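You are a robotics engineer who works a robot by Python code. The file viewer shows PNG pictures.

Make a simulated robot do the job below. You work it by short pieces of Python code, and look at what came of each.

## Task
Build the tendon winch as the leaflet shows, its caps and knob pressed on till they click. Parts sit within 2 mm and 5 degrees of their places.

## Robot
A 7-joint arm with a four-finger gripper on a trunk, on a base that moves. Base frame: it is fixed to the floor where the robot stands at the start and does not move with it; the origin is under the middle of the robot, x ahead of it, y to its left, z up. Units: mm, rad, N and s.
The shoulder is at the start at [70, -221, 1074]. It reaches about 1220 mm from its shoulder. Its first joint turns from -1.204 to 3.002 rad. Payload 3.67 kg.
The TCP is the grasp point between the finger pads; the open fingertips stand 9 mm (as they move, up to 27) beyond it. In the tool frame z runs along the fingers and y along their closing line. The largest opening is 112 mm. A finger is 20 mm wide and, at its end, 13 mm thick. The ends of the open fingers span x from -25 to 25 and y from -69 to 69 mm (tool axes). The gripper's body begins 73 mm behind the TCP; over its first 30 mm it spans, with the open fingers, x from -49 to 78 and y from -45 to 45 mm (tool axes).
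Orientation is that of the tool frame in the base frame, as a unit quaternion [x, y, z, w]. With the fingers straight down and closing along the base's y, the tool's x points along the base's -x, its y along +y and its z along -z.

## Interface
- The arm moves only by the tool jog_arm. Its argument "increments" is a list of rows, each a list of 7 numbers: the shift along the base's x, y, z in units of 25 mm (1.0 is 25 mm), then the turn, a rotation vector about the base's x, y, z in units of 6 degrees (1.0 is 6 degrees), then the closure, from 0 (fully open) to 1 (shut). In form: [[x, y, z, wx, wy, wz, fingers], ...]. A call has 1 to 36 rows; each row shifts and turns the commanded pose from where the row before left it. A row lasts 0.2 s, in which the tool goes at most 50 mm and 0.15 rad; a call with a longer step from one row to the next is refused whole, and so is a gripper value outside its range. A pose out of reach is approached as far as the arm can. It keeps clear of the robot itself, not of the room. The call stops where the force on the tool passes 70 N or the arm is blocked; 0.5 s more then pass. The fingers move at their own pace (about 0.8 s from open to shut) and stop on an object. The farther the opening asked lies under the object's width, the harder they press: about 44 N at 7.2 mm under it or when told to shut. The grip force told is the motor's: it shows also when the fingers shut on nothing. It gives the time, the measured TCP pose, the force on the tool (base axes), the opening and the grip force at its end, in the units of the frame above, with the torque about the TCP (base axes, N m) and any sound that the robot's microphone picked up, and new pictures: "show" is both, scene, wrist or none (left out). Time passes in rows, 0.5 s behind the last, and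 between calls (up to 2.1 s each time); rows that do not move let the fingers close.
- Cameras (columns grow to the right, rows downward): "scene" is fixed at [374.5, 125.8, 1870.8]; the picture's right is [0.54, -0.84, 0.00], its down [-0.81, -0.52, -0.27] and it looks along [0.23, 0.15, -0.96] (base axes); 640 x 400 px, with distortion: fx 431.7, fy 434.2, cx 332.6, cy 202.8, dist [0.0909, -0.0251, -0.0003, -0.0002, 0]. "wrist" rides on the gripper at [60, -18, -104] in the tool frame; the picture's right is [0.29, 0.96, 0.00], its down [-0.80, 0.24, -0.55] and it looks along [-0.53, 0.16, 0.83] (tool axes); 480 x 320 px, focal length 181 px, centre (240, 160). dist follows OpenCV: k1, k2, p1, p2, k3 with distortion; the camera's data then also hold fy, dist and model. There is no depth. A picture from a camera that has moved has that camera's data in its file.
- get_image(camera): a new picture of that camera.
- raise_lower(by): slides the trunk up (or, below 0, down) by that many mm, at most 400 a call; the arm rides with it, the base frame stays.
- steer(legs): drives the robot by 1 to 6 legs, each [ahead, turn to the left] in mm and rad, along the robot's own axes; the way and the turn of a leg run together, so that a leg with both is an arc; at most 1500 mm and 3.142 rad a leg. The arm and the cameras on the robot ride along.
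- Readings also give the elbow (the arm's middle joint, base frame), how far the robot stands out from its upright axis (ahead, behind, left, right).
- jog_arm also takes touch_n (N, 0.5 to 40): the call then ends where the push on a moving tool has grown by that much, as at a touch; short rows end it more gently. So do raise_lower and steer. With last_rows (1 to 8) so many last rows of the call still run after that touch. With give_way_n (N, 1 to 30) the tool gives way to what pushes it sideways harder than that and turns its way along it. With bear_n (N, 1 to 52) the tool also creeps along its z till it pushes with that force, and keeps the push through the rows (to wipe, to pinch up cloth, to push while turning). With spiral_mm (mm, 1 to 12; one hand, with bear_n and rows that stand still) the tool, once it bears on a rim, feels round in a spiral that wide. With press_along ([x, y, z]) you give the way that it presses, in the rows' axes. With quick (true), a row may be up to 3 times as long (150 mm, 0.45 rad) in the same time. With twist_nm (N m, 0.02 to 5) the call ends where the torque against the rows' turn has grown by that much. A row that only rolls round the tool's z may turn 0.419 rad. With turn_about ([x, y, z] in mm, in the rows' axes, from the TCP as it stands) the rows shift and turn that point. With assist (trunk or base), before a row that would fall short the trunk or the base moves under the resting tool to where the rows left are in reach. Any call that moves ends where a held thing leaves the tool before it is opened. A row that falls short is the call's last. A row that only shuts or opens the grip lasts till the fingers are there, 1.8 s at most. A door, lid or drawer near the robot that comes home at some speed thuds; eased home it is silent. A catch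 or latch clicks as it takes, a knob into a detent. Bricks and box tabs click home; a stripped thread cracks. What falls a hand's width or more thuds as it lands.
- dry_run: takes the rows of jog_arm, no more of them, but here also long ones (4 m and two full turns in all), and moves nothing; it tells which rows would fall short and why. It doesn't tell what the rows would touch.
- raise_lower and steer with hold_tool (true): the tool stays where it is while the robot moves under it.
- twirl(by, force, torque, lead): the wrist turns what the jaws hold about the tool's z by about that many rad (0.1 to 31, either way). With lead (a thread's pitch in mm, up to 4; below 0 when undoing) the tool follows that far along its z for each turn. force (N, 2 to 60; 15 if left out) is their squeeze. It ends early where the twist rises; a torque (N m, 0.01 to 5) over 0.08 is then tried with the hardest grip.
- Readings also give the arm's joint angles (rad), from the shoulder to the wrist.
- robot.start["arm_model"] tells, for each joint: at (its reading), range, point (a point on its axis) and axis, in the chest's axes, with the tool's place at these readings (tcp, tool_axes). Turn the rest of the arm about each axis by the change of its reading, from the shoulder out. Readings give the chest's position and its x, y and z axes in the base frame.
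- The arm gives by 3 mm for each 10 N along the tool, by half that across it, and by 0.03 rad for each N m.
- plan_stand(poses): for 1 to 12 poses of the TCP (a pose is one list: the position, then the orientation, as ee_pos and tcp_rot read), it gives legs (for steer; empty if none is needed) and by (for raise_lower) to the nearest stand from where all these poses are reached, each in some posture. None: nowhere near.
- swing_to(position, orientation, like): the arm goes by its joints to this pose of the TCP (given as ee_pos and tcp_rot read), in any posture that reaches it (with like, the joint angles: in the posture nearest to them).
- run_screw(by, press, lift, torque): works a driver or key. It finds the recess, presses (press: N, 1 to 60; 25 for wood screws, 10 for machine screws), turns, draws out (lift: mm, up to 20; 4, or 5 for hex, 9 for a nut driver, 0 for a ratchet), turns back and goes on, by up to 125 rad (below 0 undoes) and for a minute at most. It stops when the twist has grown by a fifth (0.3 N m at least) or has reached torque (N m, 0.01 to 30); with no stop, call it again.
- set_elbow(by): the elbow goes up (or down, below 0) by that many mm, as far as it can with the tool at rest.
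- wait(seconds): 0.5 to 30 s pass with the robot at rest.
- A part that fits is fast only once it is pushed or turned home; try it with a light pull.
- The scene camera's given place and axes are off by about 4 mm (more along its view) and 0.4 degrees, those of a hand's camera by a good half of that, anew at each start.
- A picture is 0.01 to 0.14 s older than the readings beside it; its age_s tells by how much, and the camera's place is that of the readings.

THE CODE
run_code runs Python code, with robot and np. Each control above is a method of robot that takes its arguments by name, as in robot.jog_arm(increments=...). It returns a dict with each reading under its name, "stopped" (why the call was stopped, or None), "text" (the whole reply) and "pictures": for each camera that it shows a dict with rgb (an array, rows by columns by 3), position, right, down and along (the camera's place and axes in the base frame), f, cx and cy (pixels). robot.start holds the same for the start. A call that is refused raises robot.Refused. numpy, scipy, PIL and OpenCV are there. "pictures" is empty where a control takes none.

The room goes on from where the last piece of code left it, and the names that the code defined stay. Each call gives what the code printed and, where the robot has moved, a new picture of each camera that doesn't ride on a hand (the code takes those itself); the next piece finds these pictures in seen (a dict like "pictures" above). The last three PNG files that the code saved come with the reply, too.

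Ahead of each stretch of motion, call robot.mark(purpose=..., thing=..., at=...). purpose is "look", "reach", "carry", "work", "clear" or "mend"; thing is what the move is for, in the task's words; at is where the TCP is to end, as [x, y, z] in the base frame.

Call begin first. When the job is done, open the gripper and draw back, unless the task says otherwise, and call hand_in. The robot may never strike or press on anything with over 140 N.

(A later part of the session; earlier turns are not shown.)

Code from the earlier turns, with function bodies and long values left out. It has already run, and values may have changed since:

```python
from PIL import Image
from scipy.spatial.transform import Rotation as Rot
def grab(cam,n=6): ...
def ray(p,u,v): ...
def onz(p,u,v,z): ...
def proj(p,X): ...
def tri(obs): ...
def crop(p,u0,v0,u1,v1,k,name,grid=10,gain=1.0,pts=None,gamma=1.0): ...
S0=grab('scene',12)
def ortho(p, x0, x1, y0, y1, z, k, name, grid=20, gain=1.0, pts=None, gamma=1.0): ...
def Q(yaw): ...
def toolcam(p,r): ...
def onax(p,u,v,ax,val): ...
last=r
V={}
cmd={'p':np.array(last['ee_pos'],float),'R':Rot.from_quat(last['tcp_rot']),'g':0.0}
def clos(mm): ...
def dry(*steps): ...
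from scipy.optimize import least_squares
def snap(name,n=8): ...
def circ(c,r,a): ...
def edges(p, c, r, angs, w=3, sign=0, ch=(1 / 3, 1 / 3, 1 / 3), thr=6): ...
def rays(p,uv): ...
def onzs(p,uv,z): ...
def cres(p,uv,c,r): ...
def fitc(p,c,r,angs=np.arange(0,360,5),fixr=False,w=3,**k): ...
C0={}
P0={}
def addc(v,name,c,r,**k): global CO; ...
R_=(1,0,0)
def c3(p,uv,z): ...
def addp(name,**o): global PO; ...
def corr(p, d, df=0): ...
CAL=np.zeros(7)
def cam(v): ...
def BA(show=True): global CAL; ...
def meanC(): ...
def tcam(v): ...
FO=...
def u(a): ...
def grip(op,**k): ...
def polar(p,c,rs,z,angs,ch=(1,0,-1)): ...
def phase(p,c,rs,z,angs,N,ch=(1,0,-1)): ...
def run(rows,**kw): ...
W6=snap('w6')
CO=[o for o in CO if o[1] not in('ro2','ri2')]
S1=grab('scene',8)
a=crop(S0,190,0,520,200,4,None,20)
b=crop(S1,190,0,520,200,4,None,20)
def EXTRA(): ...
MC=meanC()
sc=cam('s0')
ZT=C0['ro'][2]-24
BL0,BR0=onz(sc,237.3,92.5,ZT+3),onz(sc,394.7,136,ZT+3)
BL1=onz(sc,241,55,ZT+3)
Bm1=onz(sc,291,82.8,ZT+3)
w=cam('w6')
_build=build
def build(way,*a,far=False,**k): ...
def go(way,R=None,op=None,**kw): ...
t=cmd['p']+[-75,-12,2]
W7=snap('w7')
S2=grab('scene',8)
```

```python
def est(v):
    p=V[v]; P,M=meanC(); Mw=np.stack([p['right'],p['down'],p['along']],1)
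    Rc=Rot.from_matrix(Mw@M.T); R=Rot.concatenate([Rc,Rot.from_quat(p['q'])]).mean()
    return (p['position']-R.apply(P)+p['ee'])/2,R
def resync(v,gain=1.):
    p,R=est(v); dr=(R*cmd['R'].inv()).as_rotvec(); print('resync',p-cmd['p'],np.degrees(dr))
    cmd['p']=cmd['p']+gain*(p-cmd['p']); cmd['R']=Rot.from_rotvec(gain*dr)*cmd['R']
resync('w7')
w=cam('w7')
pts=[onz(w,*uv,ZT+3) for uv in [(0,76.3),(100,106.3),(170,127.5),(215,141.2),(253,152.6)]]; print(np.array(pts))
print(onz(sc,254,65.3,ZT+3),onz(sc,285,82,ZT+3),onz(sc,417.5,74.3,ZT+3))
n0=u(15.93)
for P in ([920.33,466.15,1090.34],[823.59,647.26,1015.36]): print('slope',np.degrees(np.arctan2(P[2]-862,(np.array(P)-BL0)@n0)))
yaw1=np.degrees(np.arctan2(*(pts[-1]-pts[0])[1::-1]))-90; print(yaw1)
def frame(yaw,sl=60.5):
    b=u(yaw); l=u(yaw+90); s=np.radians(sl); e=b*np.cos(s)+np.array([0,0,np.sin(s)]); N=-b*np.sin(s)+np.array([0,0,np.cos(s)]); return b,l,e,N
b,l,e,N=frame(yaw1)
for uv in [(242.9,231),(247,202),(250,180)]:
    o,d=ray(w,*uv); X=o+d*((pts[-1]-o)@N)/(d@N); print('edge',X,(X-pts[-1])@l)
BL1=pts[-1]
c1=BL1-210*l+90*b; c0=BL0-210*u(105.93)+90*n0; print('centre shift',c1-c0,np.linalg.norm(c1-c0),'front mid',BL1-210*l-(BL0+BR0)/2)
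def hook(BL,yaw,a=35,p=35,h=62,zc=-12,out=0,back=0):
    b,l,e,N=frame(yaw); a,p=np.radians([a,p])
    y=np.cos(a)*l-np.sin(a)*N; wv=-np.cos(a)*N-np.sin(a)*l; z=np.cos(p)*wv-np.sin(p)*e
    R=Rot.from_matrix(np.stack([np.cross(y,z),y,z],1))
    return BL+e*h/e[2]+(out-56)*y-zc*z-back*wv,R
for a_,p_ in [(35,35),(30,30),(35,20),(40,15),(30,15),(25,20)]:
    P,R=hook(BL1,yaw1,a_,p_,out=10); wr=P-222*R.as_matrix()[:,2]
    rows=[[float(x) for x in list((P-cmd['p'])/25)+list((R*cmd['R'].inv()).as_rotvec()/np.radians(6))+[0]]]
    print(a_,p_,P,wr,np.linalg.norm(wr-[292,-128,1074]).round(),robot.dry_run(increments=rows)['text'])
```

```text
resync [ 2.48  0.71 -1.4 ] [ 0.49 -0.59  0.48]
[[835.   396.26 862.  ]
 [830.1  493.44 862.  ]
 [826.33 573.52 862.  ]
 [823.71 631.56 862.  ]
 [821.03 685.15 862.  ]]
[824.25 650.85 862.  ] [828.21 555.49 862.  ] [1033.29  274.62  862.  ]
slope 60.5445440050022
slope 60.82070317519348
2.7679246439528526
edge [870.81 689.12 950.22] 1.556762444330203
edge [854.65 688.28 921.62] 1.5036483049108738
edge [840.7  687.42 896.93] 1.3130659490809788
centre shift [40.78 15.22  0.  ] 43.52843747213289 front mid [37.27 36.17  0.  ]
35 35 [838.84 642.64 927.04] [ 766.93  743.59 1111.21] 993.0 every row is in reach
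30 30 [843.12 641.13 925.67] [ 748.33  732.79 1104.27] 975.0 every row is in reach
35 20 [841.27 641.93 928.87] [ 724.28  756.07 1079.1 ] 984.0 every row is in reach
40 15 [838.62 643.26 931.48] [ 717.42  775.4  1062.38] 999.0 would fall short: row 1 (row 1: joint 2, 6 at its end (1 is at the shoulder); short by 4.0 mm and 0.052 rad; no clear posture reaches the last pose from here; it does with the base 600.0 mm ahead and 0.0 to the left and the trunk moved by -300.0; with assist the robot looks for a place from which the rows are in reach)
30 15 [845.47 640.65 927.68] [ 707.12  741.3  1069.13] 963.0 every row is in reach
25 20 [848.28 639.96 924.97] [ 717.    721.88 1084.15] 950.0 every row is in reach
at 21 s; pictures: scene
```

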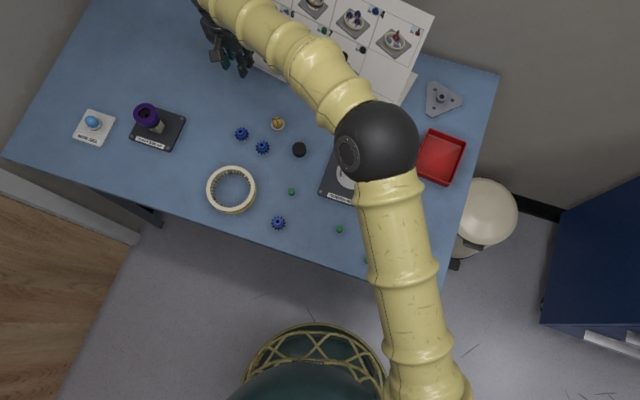

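```python
BL1=BL1+1.5*l
P1,R1=hook(BL1,yaw1,25,30,out=8,back=48); P2,_=hook(BL1,yaw1,25,30,out=8)
print(P1,P2)
assert np.linalg.norm(P2-[846,640,924])<12
robot.mark(purpose='mend',thing='leaflet stand',at=list(P2))
go([P1],R1,112,far=True,gspan=(0,.5))
r=go([P2],far=True,vmax=10,touch_n=4)
W8=snap('w8'); crop(W8,0,0,480,320,3,'a.png',20)
```

```text
[807.11 658.34 945.55] [845.91 639.9  924.13]
t: 24.7 | ee_pos: [806.8, 658.6, 945.6] | tcp_rot: [0.13, 0.946, -0.146, 0.26] | ft_force: [0.6, -0.8, 0.1] | moment: [-0.02, 0.01, 0.01] | opening: 111.9 | grasp_force: 0.1 | joint angles: [1.859, -0.309, 1.038, 0.752, -1.445, -1.689, 1.723] | joints allow a turn about the tool's z of: [1.222, -4.712] | stops so far: 1, the hardest at 78 N
   cmd [807.11 658.34 945.55] stopped None chest z 1074.3
t: 27.4 | ee_pos: [844.8, 639.2, 923.7] | tcp_rot: [0.13, 0.946, -0.146, 0.26] | ft_force: [0.2, 0.1, -0.8] | moment: [-0.02, -0.03, 0.04] | opening: 111.9 | grasp_force: 0.0 | joint angles: [1.84, -0.271, 1.0, 0.754, -1.449, -1.644, 1.696] | joints allow a turn about the tool's z of: [1.222, -4.538] | stops so far: 1, the hardest at 78 N
   cmd [845.91 639.9  924.13] stopped None chest z 1074.3
w8 cam in tool [  60.95  -18.34 -104.15] [-0.5311, 0.1612, 0.8318] [0.2884, 0.9575, -0.0015]
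   vs cmd [  61.85  -19.46 -104.1 ] [-0.5301, 0.163, 0.8321] [0.2903, 0.9569, -0.0025]
at 27 s; pictures: scene, a.png
```

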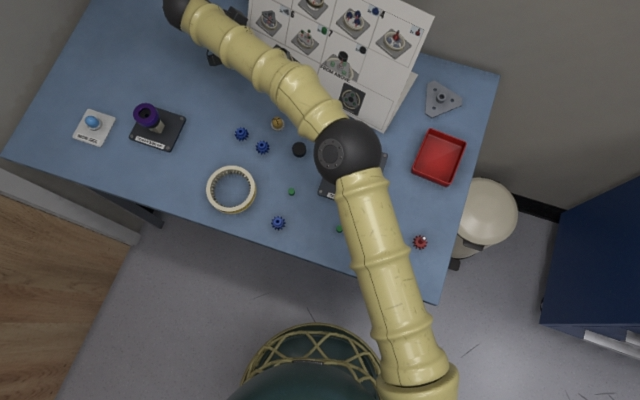

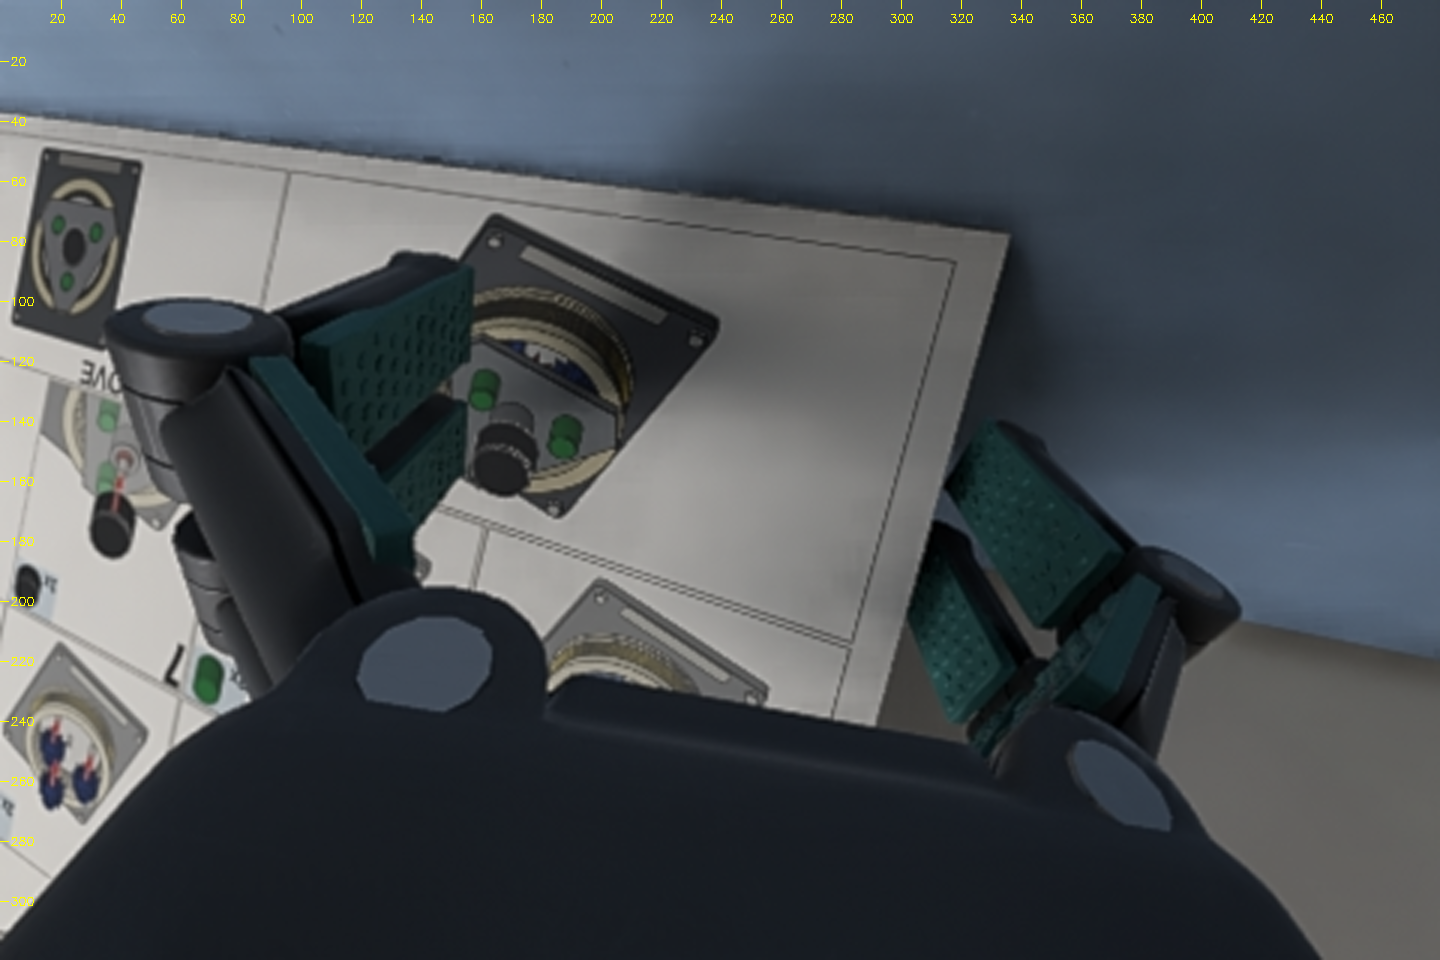

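```python
P3,_=hook(BL1,yaw1,25,30,out=-1); P4,R4=hook(BL0,15.9,25,30,out=-1); print(P3,P4)
assert np.linalg.norm(P4-[770,595,925])<25
robot.mark(purpose='mend',thing='leaflet stand',at=list(P4))
r=go([P3,P4],R4,far=True,vmax=6,blend=3,touch_n=22)
W9=snap('w9'); crop(W9,0,0,480,320,3,'a.png',20)
S2=grab('scene',8); a=crop(S0,190,0,520,200,4,None,20); b_=crop(S2,190,0,520,200,4,None,20); Image.fromarray(np.vstack([a,b_])).save('b.png')
```

```text
[843.  631.6 926. ] [770.07 593.15 926.  ]
t: 32.3 | ee_pos: [769.5, 592.6, 925.8] | tcp_rot: [0.021, 0.954, -0.116, 0.277] | ft_force: [0.4, 0.0, -0.7] | moment: [-0.02, -0.01, 0.02] | opening: 111.9 | grasp_force: 0.1 | joint angles: [1.967, -0.113, 1.058, 1.255, -1.508, -1.548, 1.812] | joints allow a turn about the tool's z of: [1.222, -4.712] | stops so far: 1, the hardest at 78 N
   cmd [770.07 593.15 926.  ] stopped None chest z 1074.3
w9 cam in tool [  61.4   -18.48 -102.9 ] [-0.529, 0.1616, 0.8331] [0.2895, 0.9571, -0.0019]
   vs cmd [  62.32  -19.09 -102.71] [-0.5315, 0.1621, 0.8314] [0.2912, 0.9566, -0.0004]
at 32 s; pictures: scene, a.png, b.png
```

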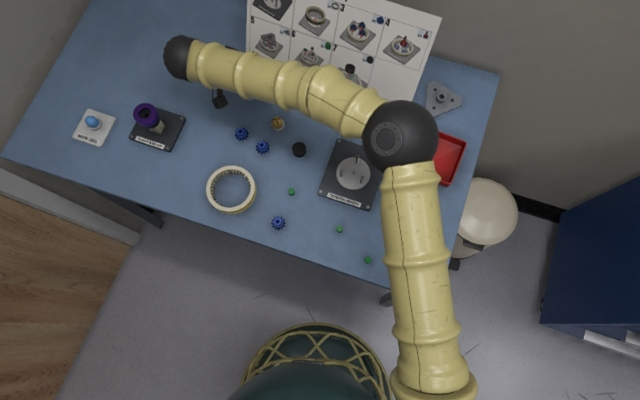

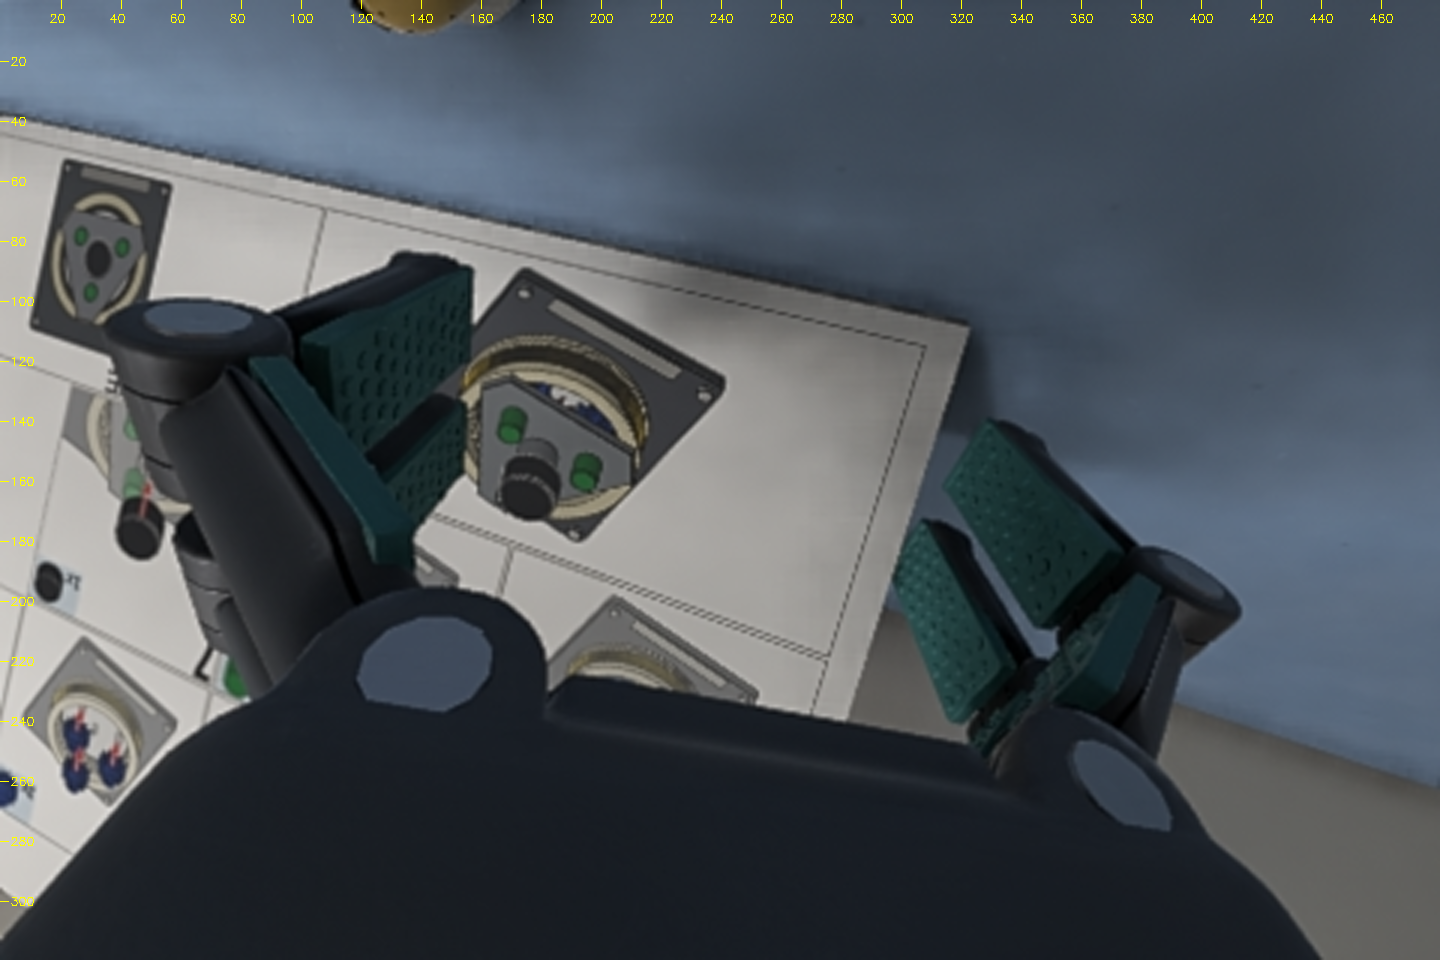

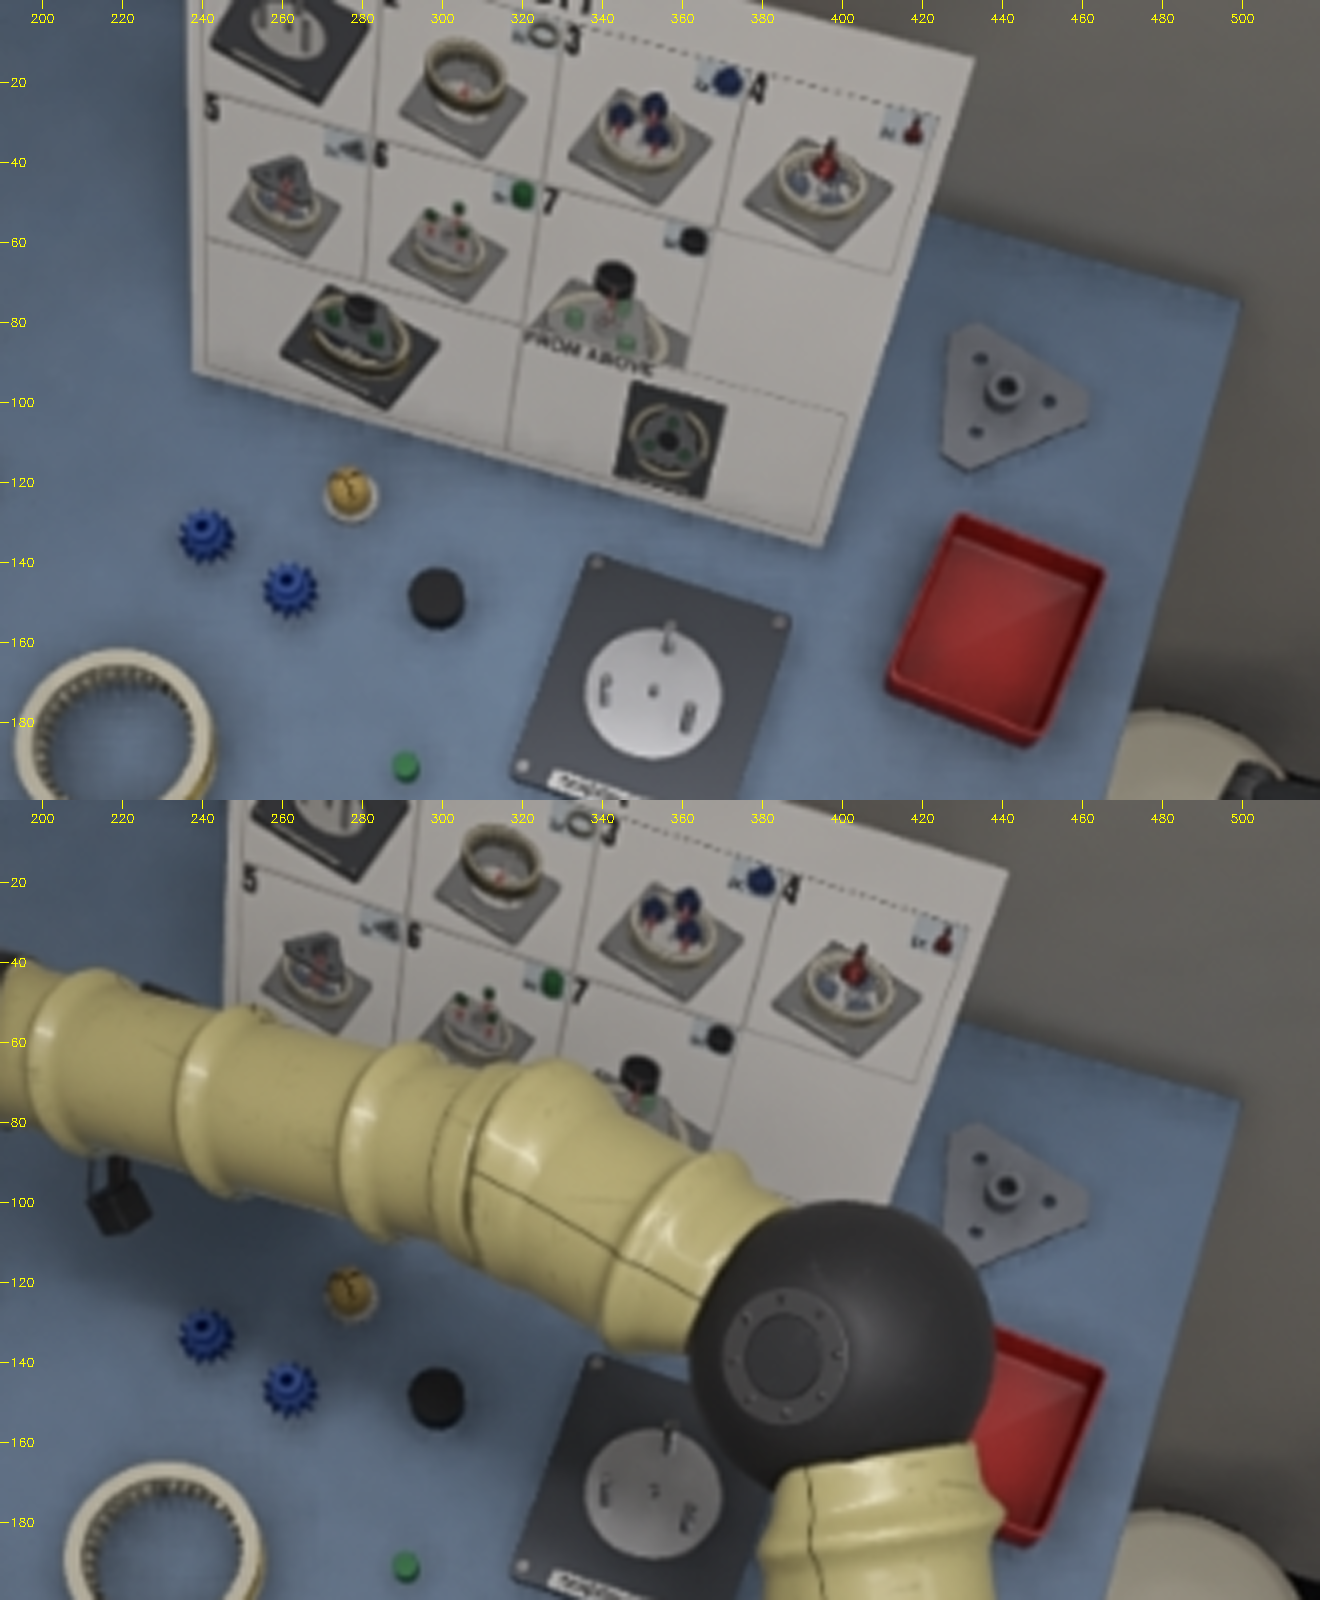

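```python
w=cam('w9'); pts=[onz(w,*uv,ZT+3) for uv in [(0,37),(322.3,107.7)]]
yaw2=np.degrees(np.arctan2(*(pts[-1]-pts[0])[1::-1]))-90; BL2=pts[-1]; b,l,e,N=frame(yaw2)
print('stand',BL2,yaw2,'centre off',BL2-210*l+90*b-c0)
rc,_,_=fitc(cam('w5'),[513.6,499.8,883.3],57.3,sign=-1,ch=R_,w=5); print(fitc(dict(sc,rgb=S2['rgb']),[513.6,499.8,883],57.3,sign=-1,ch=R_)[:2])
assert np.linalg.norm(rc[:2]-[513.6,499.8])<2
g=np.r_[rc[:2],888.0]+46.8*u(101.5); print(g)
robot.mark(purpose='mend',thing='ring gear',at=list(g))
go([cmd['p']+[-45,10,35],g+[25,5,70],g+[0,0,30]],Q(11.5),36,vmax=28,blend=35,gspan=(.3,.7),rspan=(.15,.85),far=True)
W10=snap('w10')
def intool(v,r,X0,angs=np.arange(0,360,5),**k):
    # circle of known radius, level with the tool; returns its centre in the tool frame
    return fitc(tcam(v),X0,r,angs=angs,fixr=True,**k)
X,_,e=intool('w10',57.26,[0,-46.8,35],sign=-1,ch=R_,w=6)
print(est('w10')[0],(est('w10')[1]*Q(11.5).inv()).as_rotvec(degrees=True))
crop(W10,40,0,320,240,5,'a.png',20,pts=e,gamma=.7)
```

```text
stand [763.57 638.67 862.  ] 12.019299968962741 centre off [ 15.05 -12.51   0.  ]
fit [514.19 499.71 883.3 ] 57.5 n 52 med 0.1
fit [514.48 498.78 883.  ] 57.38 n 72 med 0.1
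(array([514.48, 498.78, 883.  ]), np.float64(57.38061793484781))
[504.86 545.57 888.  ]
t: 36.1 | ee_pos: [503.1, 544.4, 918.7] | tcp_rot: [-0.102, 0.995, -0.001, -0.001] | ft_force: [-0.4, -0.4, 0.8] | moment: [-0.01, -0.01, -0.01] | opening: 36.1 | grasp_force: 0.0 | joint angles: [1.908, 0.044, 1.36, 1.719, -1.255, -1.339, 1.908] | joints allow a turn about the tool's z of: [1.571, -4.887] | stops so far: 1, the hardest at 78 N
   cmd [504.86 545.57 918.  ] stopped None chest z 1074.0
w10 cam in tool [  59.81  -17.66 -102.34] [-0.531, 0.1607, 0.832] [0.2892, 0.9573, -0.0002]
   vs cmd [  61.48  -18.48 -103.2 ] [-0.5286, 0.1611, 0.8334] [0.2926, 0.9562, 0.0009]
fit [ -1.04 -47.22  34.61] 57.26 n 59 med 0.1
[503.55 545.09 918.32] [-0.1   0.08  0.24]
at 36 s; pictures: scene, a.png
```

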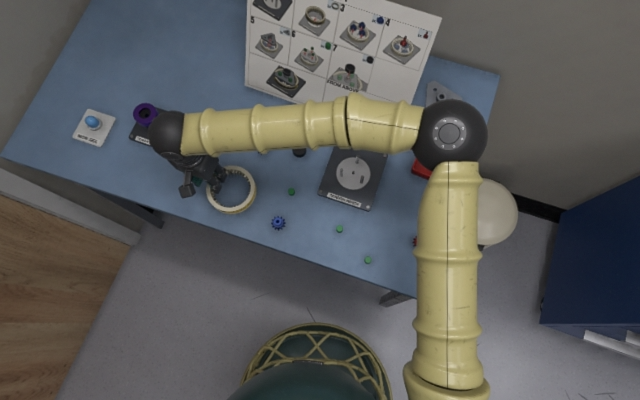

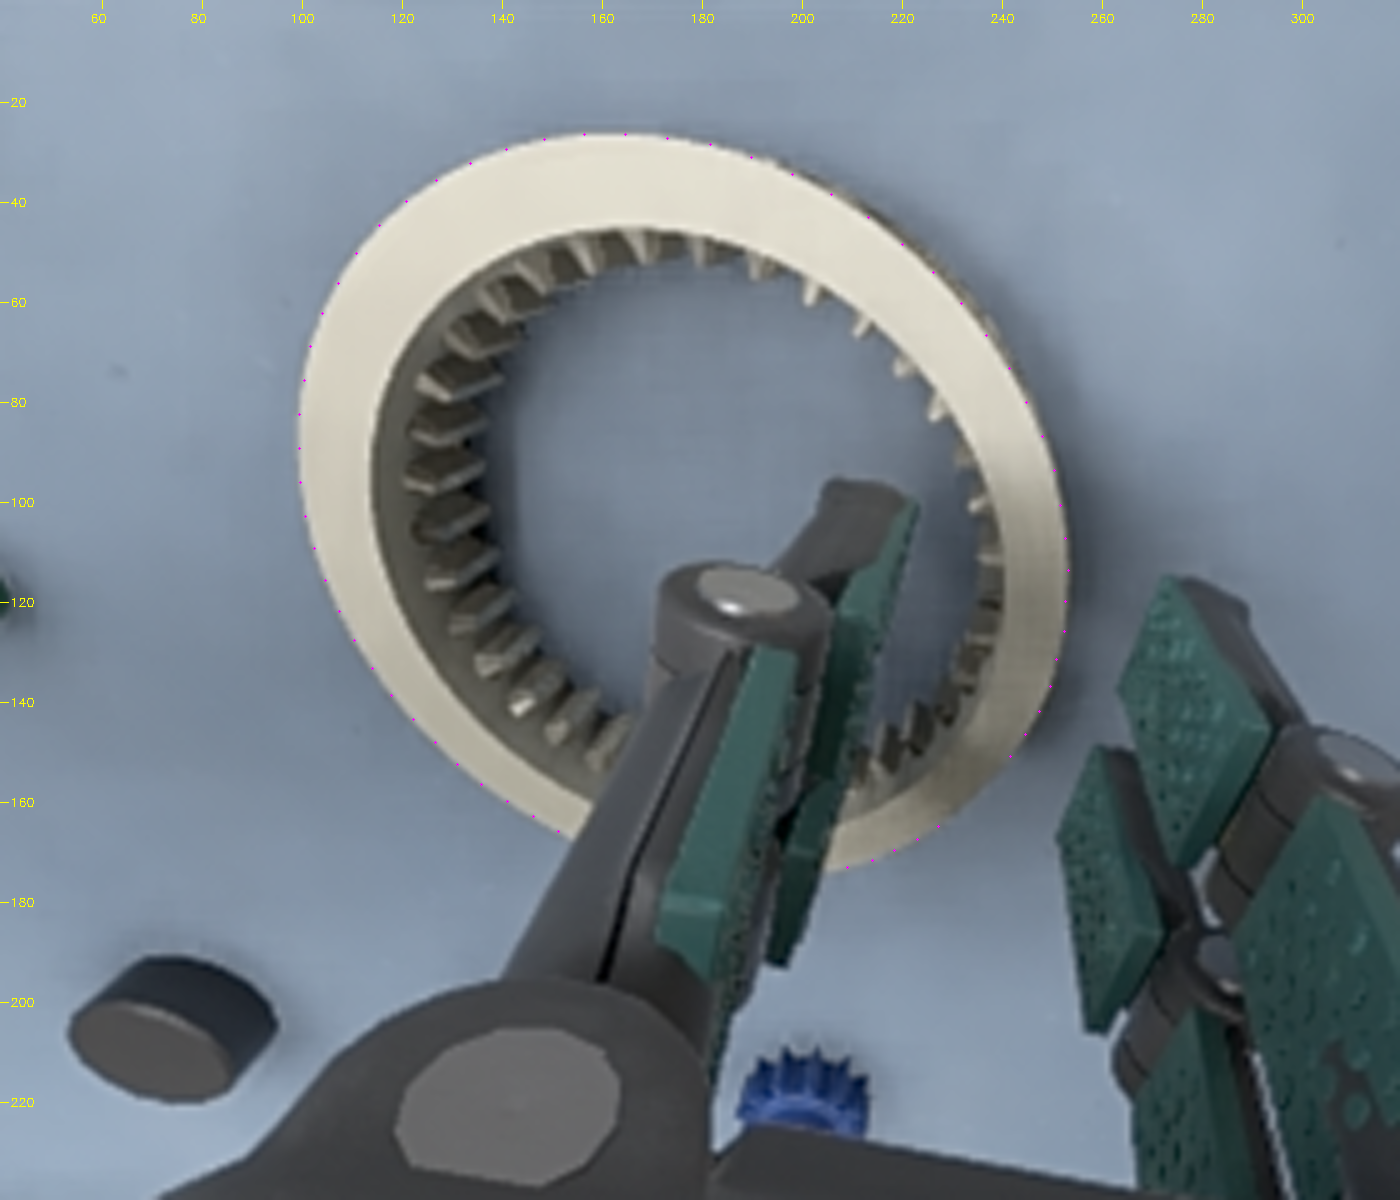

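```python
resync('w10',.7); print(last['elbow'])
def tool2base(d): return cmd['R'].apply(np.array(d,float))
t=cmd['p']+tool2base([-1.04,-.42,29.5]); print(t)
robot.mark(purpose='mend',thing='ring gear',at=list(t))
r=go([t],Q(11.5),vmax=8,touch_n=4)
if not r['stopped']:
    grip(0)
W11=snap('w11')
def fit3d(T,e,r,X0):
    # tilted circle: centre + two tilts (deg)
    def tc(x):
        Rm=Rot.from_rotvec([x[3],x[4],0],degrees=True).as_matrix(); q=dict(T); q['position']=Rm.T@(T['position']-x[:3])
        for k in('right','down','along'): q[k]=Rm.T@T[k]
        return q
    s=least_squares(lambda x:cres(tc(x),e,[0,0,0],r),X0,loss='cauchy',f_scale=.3); return s.x,tc(s.x),np.median(np.abs(s.fun))
def track3d(T,r,X0,w=6,angs=np.arange(0,360,4),**k):
    x=np.array(X0,float); e0=proj(T,circ(x[:3],r,np.arange(0,360,30)))
    Rm=Rot.from_rotvec([x[3],x[4],0],degrees=True).as_matrix(); q=dict(T); q['position']=Rm.T@(T['position']-x[:3])
    for kk in('right','down','along'): q[kk]=Rm.T@T[kk]
    for ww in (w,3,1.5):
        e=edges(q,[0,0,0],r,angs,w=ww,**k); x,q,m=fit3d(T,e,r,x)
    print('3d',x,'med',round(m,2),len(e)); return x,q,e
x,q,e=track3d(tcam('w11'),57.26,[0,-46.8,5,0,0],sign=-1,ch=R_)
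crop(W11,40,0,320,240,5,'a.png',20,pts=e,gamma=.7)
```

```text
resync [-1.31 -0.47  0.32] [-0.1   0.08  0.24]
[715.6, 124.6, 1239.8]
[505.02 545.   888.72]
t: 37.8 | ee_pos: [505.2, 544.2, 888.6] | tcp_rot: [-0.102, 0.995, -0.001, -0.001] | ft_force: [0.1, -0.5, -0.1] | moment: [0.0, 0.01, 0.0] | opening: 36.1 | grasp_force: 0.2 | joint angles: [1.876, 0.038, 1.333, 1.724, -1.292, -1.312, 1.918] | joints allow a turn about the tool's z of: [1.396, -4.887] | stops so far: 1, the hardest at 78 N
   cmd [505.02 545.   888.72] stopped None chest z 1074.4
t: 38.4 | ee_pos: [505.3, 544.3, 888.4] | tcp_rot: [-0.098, 0.995, -0.001, -0.001] | ft_force: [0.2, 0.3, 0.5] | mean force: [0.23, 0.44, -0.12] | moment: [0.0, -0.01, 0.0] | opening: 18.9 | grasp_force: 43.6 | joint angles: [1.876, 0.038, 1.332, 1.724, -1.29, -1.311, 1.927] | joints allow a turn about the tool's z of: [1.396, -4.887] | stops so far: 1, the hardest at 78 N
   cmd [505.02 545.   888.72] stopped None chest z 1074.4
w11 cam in tool [  60.02  -18.37 -102.74] [-0.5298, 0.1587, 0.8332] [0.2871, 0.9579, 0.0001]
   vs cmd [  59.74  -18.66 -102.58] [-0.5287, 0.1549, 0.8346] [0.283, 0.9592, 0.0012]
3d [ -0.41 -45.73   4.58   0.12  -0.27] med 0.1 71
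at 38 s; pictures: scene, a.png
```

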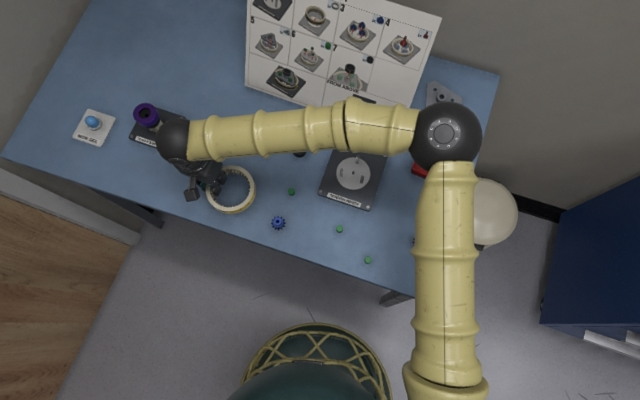

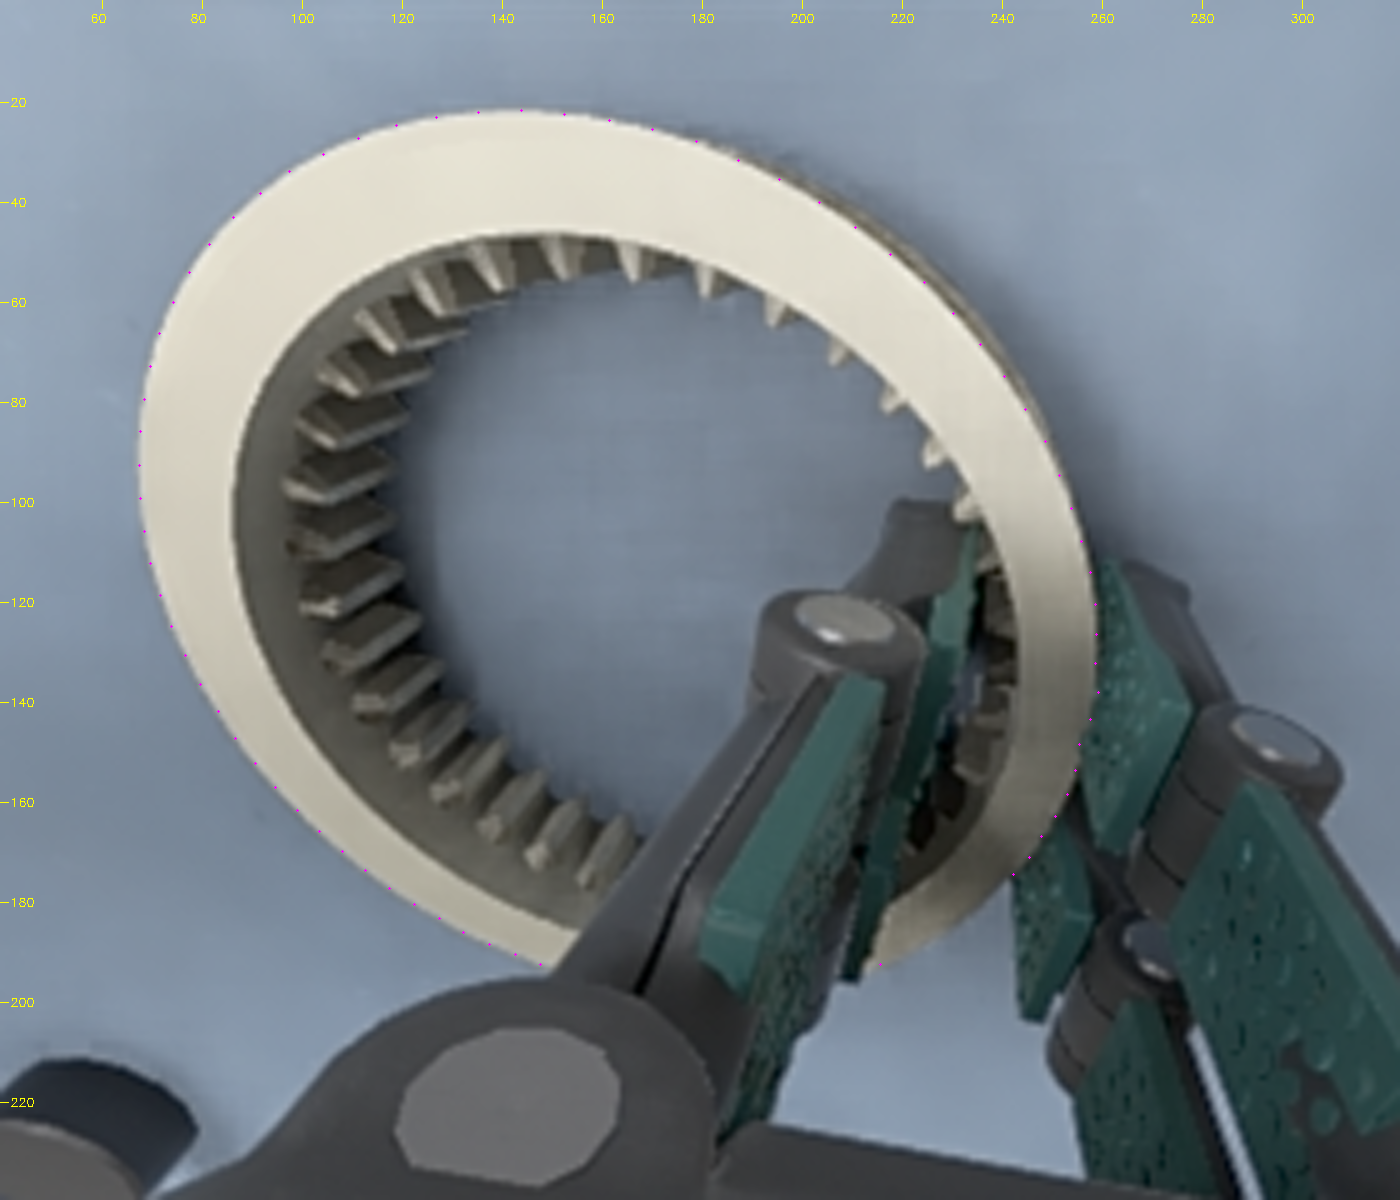

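```python
t=cmd['p']+[0,0,28]
robot.mark(purpose='carry',thing='ring gear',at=list(t))
r=go([t],vmax=12)
W12=snap('w12'); x,q,e=track3d(tcam('w12'),57.26,x,sign=-1,ch=R_)
crop(W12,40,0,320,240,4,'a.png',20,pts=e,gamma=.7)
```

```text
t: 39.5 | ee_pos: [502.5, 544.6, 917.1] | tcp_rot: [-0.098, 0.995, -0.001, 0.0] | ft_force: [-0.7, 0.0, -0.9] | moment: [0.05, 0.02, 0.0] | opening: 18.9 | grasp_force: 43.9 | joint angles: [1.904, 0.045, 1.36, 1.721, -1.26, -1.339, 1.916] | joints allow a turn about the tool's z of: [1.571, -4.887] | stops so far: 1, the hardest at 78 N
   cmd [505.02 545.   916.72] stopped None chest z 1074.3
w12 cam in tool [  58.13  -19.13 -102.45] [-0.5302, 0.1607, 0.8325] [0.287, 0.958, -0.0022]
   vs cmd [  60.74  -18.56 -102.88] [-0.5307, 0.1567, 0.8329] [0.2828, 0.9592, -0.0003]
3d [ -0.61 -45.76   4.65   0.11  -0.29] med 0.1 70
at 40 s; pictures: scene, a.png
```

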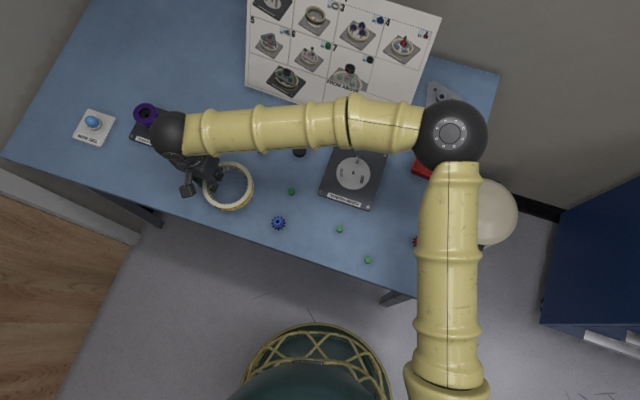

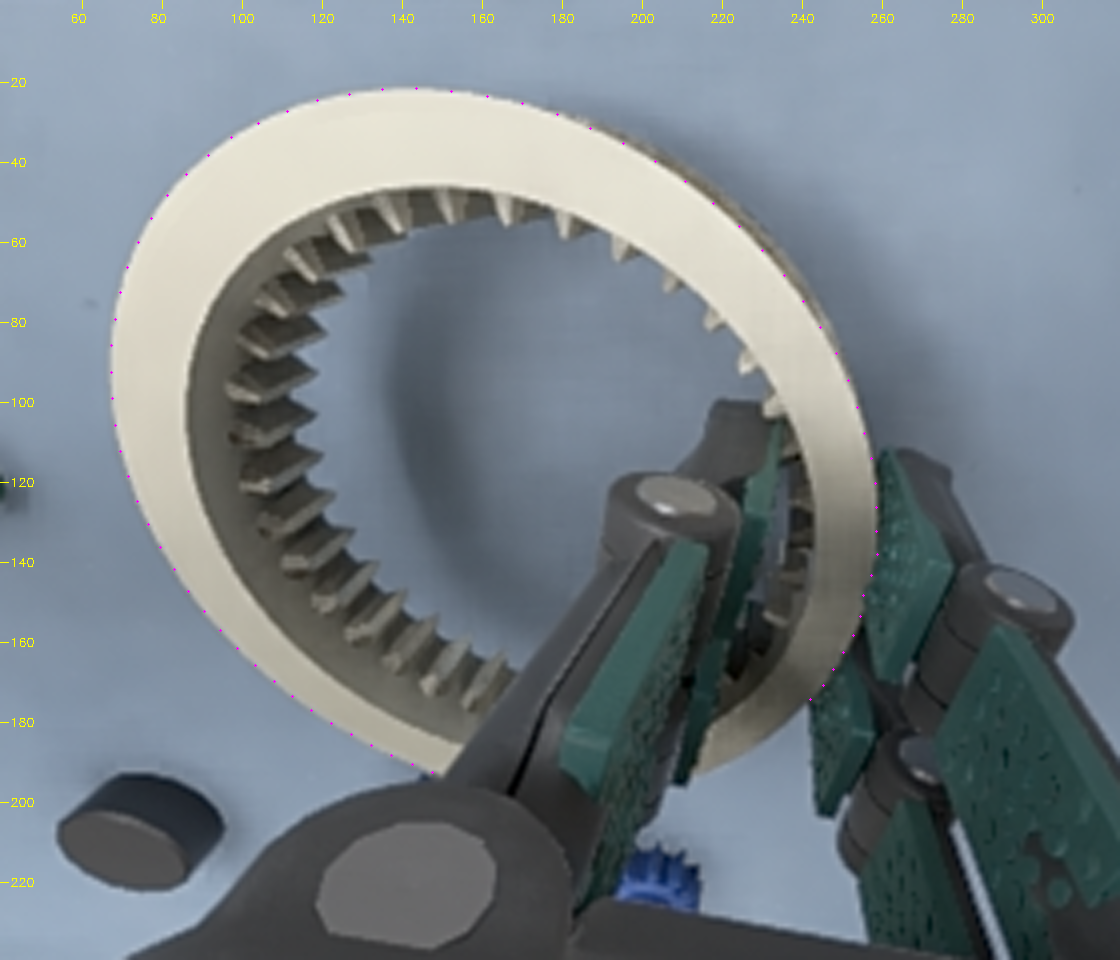

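```python
w=cam('w0'); A=onz(w,151,58,0); B=onz(w,164,132,0); print(A,B)
nn=np.cross(B-A,[0,0,1.]); o,d=ray(w,70,240); X=o+d*((A-o)@nn)/(d@nn); o,d=ray(w,0,145); X2=o+d*((A-o)@nn)/(d@nn); print('cabinet top',X,X2)
CEN=np.r_[C0['disc'][:2],0]; assert np.linalg.norm(CEN-[709.4,273.8,0])<2
RIN=np.array([-.6,-45.75,0])
t=CEN-Q(-16.5).apply(RIN)+[0,0,946]; print(t)
if max(X[2],X2[2])<1060:
    robot.mark(purpose='carry',thing='ring gear',at=list(t))
    r=go([cmd['p']+[25,-25,38],t+[-30,30,8],t],Q(-16.5),vmax=28,blend=40)
    print(last['elbow'])
    W13=snap('w13'); x,q,e=track3d(tcam('w13'),57.26,x,sign=-1,ch=R_,w=3)
    crop(W13,40,0,320,240,5,'a.png',20,pts=e)
```

```text
[ 846.92 -580.29    0.  ] [1344.77 -468.59    0.  ]
cabinet top [1319.91 -474.17  935.01] [ 953.23 -556.44  930.7 ]
[721.86 317.87 946.  ]
t: 43.5 | ee_pos: [721.5, 316.7, 945.1] | tcp_rot: [0.146, 0.989, -0.002, 0.002] | ft_force: [-0.1, 0.7, -1.7] | moment: [0.05, -0.04, -0.01] | opening: 18.9 | grasp_force: 43.5 | joint angles: [1.995, 0.592, 1.243, 1.944, -1.272, -1.377, 2.066] | joints allow a turn about the tool's z of: [2.094, -5.061] | stops so far: 1, the hardest at 78 N
   cmd [721.86 317.87 946.  ] stopped None chest z 1074.7
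[779.9, -152.4, 1249.5]
w13 cam in tool [  60.45  -18.62 -101.71] [-0.5294, 0.1627, 0.8327] [0.2887, 0.9574, -0.0035]
   vs cmd [  61.03  -19.19 -100.6 ] [-0.534, 0.1571, 0.8308] [0.2837, 0.9589, 0.001]
3d [ -0.63 -45.73   4.63  -0.01  -0.35] med 0.09 69
at 44 s; pictures: scene, a.png
```

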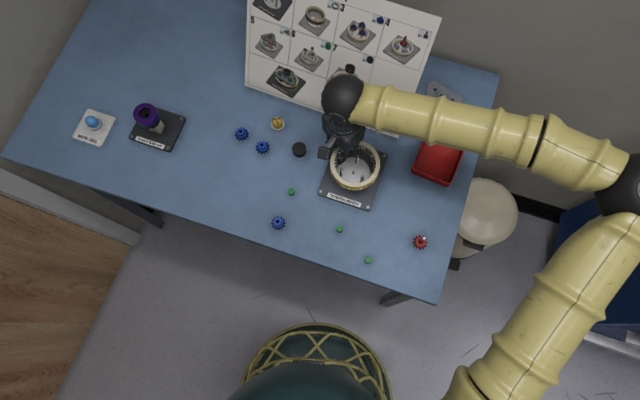

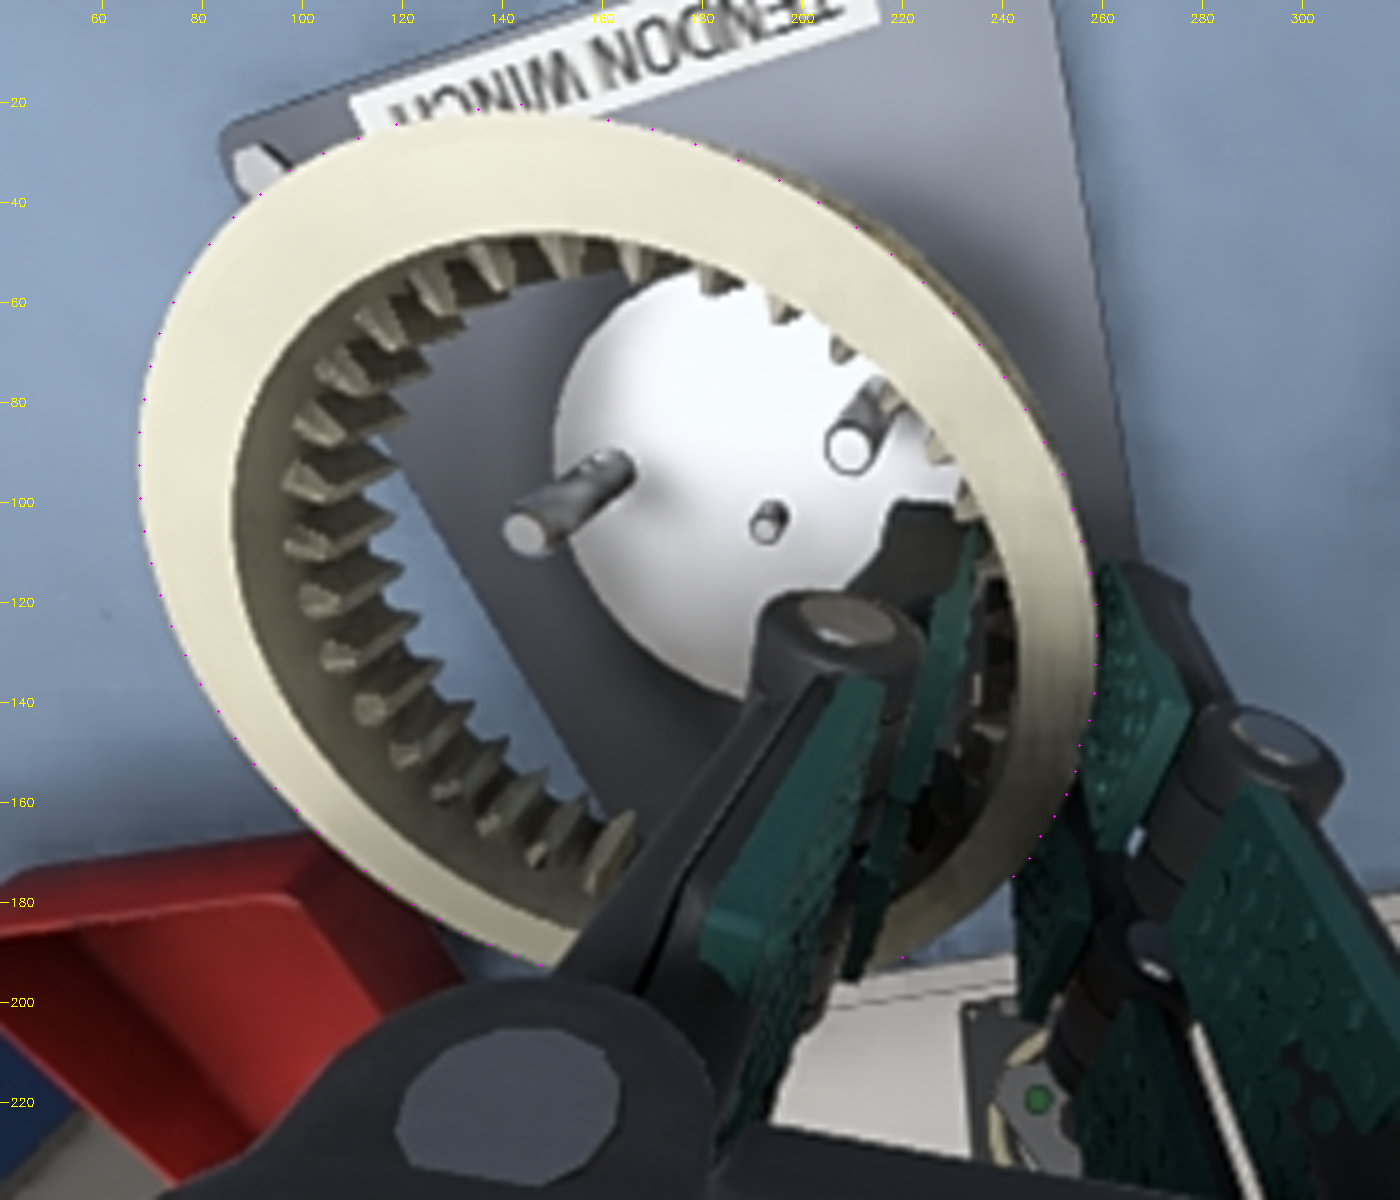

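```python
w=cam('w13')
c,r,e=fitc(w,C0['disc'][:3],41.96,angs=np.arange(170,335,3),fixr=True,sign=-1,w=4)
CO.append(('w13','disc',e))
def blob(v,n,r,uv=None,sign=-1,ch=(1/3,1/3,1/3),w=1.5,z=None,add=True):
    wv=cam(v); c=P0[n].copy() if uv is None else onz(wv,*uv,P0[n][2] if z is None else z)
    c,r,e=fitc(wv,c,r,angs=np.arange(0,360,15),sign=sign,w=w,ch=ch); q=proj(wv,c)[0]
    if add: addp(n,**{v:q})
    return q,e
es=[e]
for n,uv,r in [('pinA',(145,106.6),3.3),('pinB',(209.3,89.6),3.3),('stub',(192.7,104.9),2.4)]:
    q,e=blob('w13',n,r,uv); print(n,q); es.append(e)
MC=meanC(); BA()
def rel(v,X):
    # world point -> tool frame of view v, through the fitted camera
    w=cam(v);T=tcam(v); d=np.array(X)-w['position']
    return T['position']+sum((d@w[k])*T[k] for k in('right','down','along'))
print('disc in tool',rel('w13',C0['disc'][:3]),rel('w13',P0['stub']),rel('w13',C0['disc'][:3]+[0,0,70]))
crop(W13,130,45,240,150,10,'a.png',pts=np.vstack(es))
```

```text
fit [709.89 275.47 868.33] 41.96 n 45 med 0.09
fit [700.81 246.89 908.9 ] 2.97 n 24 med 0.1
pinA [144.47 106.57]
fit [689.21 296.39 906.  ] 2.82 n 24 med 0.09
pinB [209.49  89.41]
fit [710.09 274.67 875.92] 1.7 n 24 med 0.1
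stub [192.69 105.33]
w0 disc rms 0.32
s0 pinB [0.24 0.66]
w0 scr3 [0.34 0.56]
cost 60.536321902843255 CAL [ 1.03 -1.59  2.15 -0.06  0.11  0.06  0.2 ] sd [0.3  0.32 0.51 0.18 0.16 0.17 0.23]
s0 [ 2.72 -0.73  0.68 -0.1   0.33 -0.01]
w0 [-0.08  1.39 -1.45  0.12  0.26  0.08]
w1 [-0.07 -0.2   0.36  0.11  0.01 -0.1 ]
w13 [-0.55  0.15 -0.28  0.01 -0.17 -0.05]
w2 [ 0.32  0.39 -0.35 -0.17 -0.06  0.14]
w3 [-0.24 -0.31  0.16  0.07  0.01  0.1 ]
w4 [ 0.23 -0.    0.12 -0.05  0.06 -0.1 ]
w5 [ 0.21  0.17  0.16 -0.03  0.13 -0.03]
disc [709.65 273.88 868.07  41.97]
ri [505.42 527.47 883.2   47.55]
ro [505.53 527.53 883.01  57.24]
cap3 [589.23 375.56 870.14]
knob [690.08 420.07 873.54]
pinA [700.65 245.27 908.52]
pinB [688.93 295.17 905.75]
pinC [738.71 281.01 906.26]
pl1 [507.92 358.17 881.71]
pl2 [646.14 500.57 880.33]
pl3 [646.86 566.01 879.28]
scr1 [656.15 199.17 867.81]
scr2 [627.41 315.52 867.91]
scr3 [763.76 348.15 868.05]
scr4 [791.79 232.06 868.25]
stub [709.85 273.39 875.65]
disc in tool [ -0.47 -44.    76.2 ] [ -0.84 -44.43  68.62] [ -0.75 -44.14   6.2 ]
at 44 s; pictures: a.png
```

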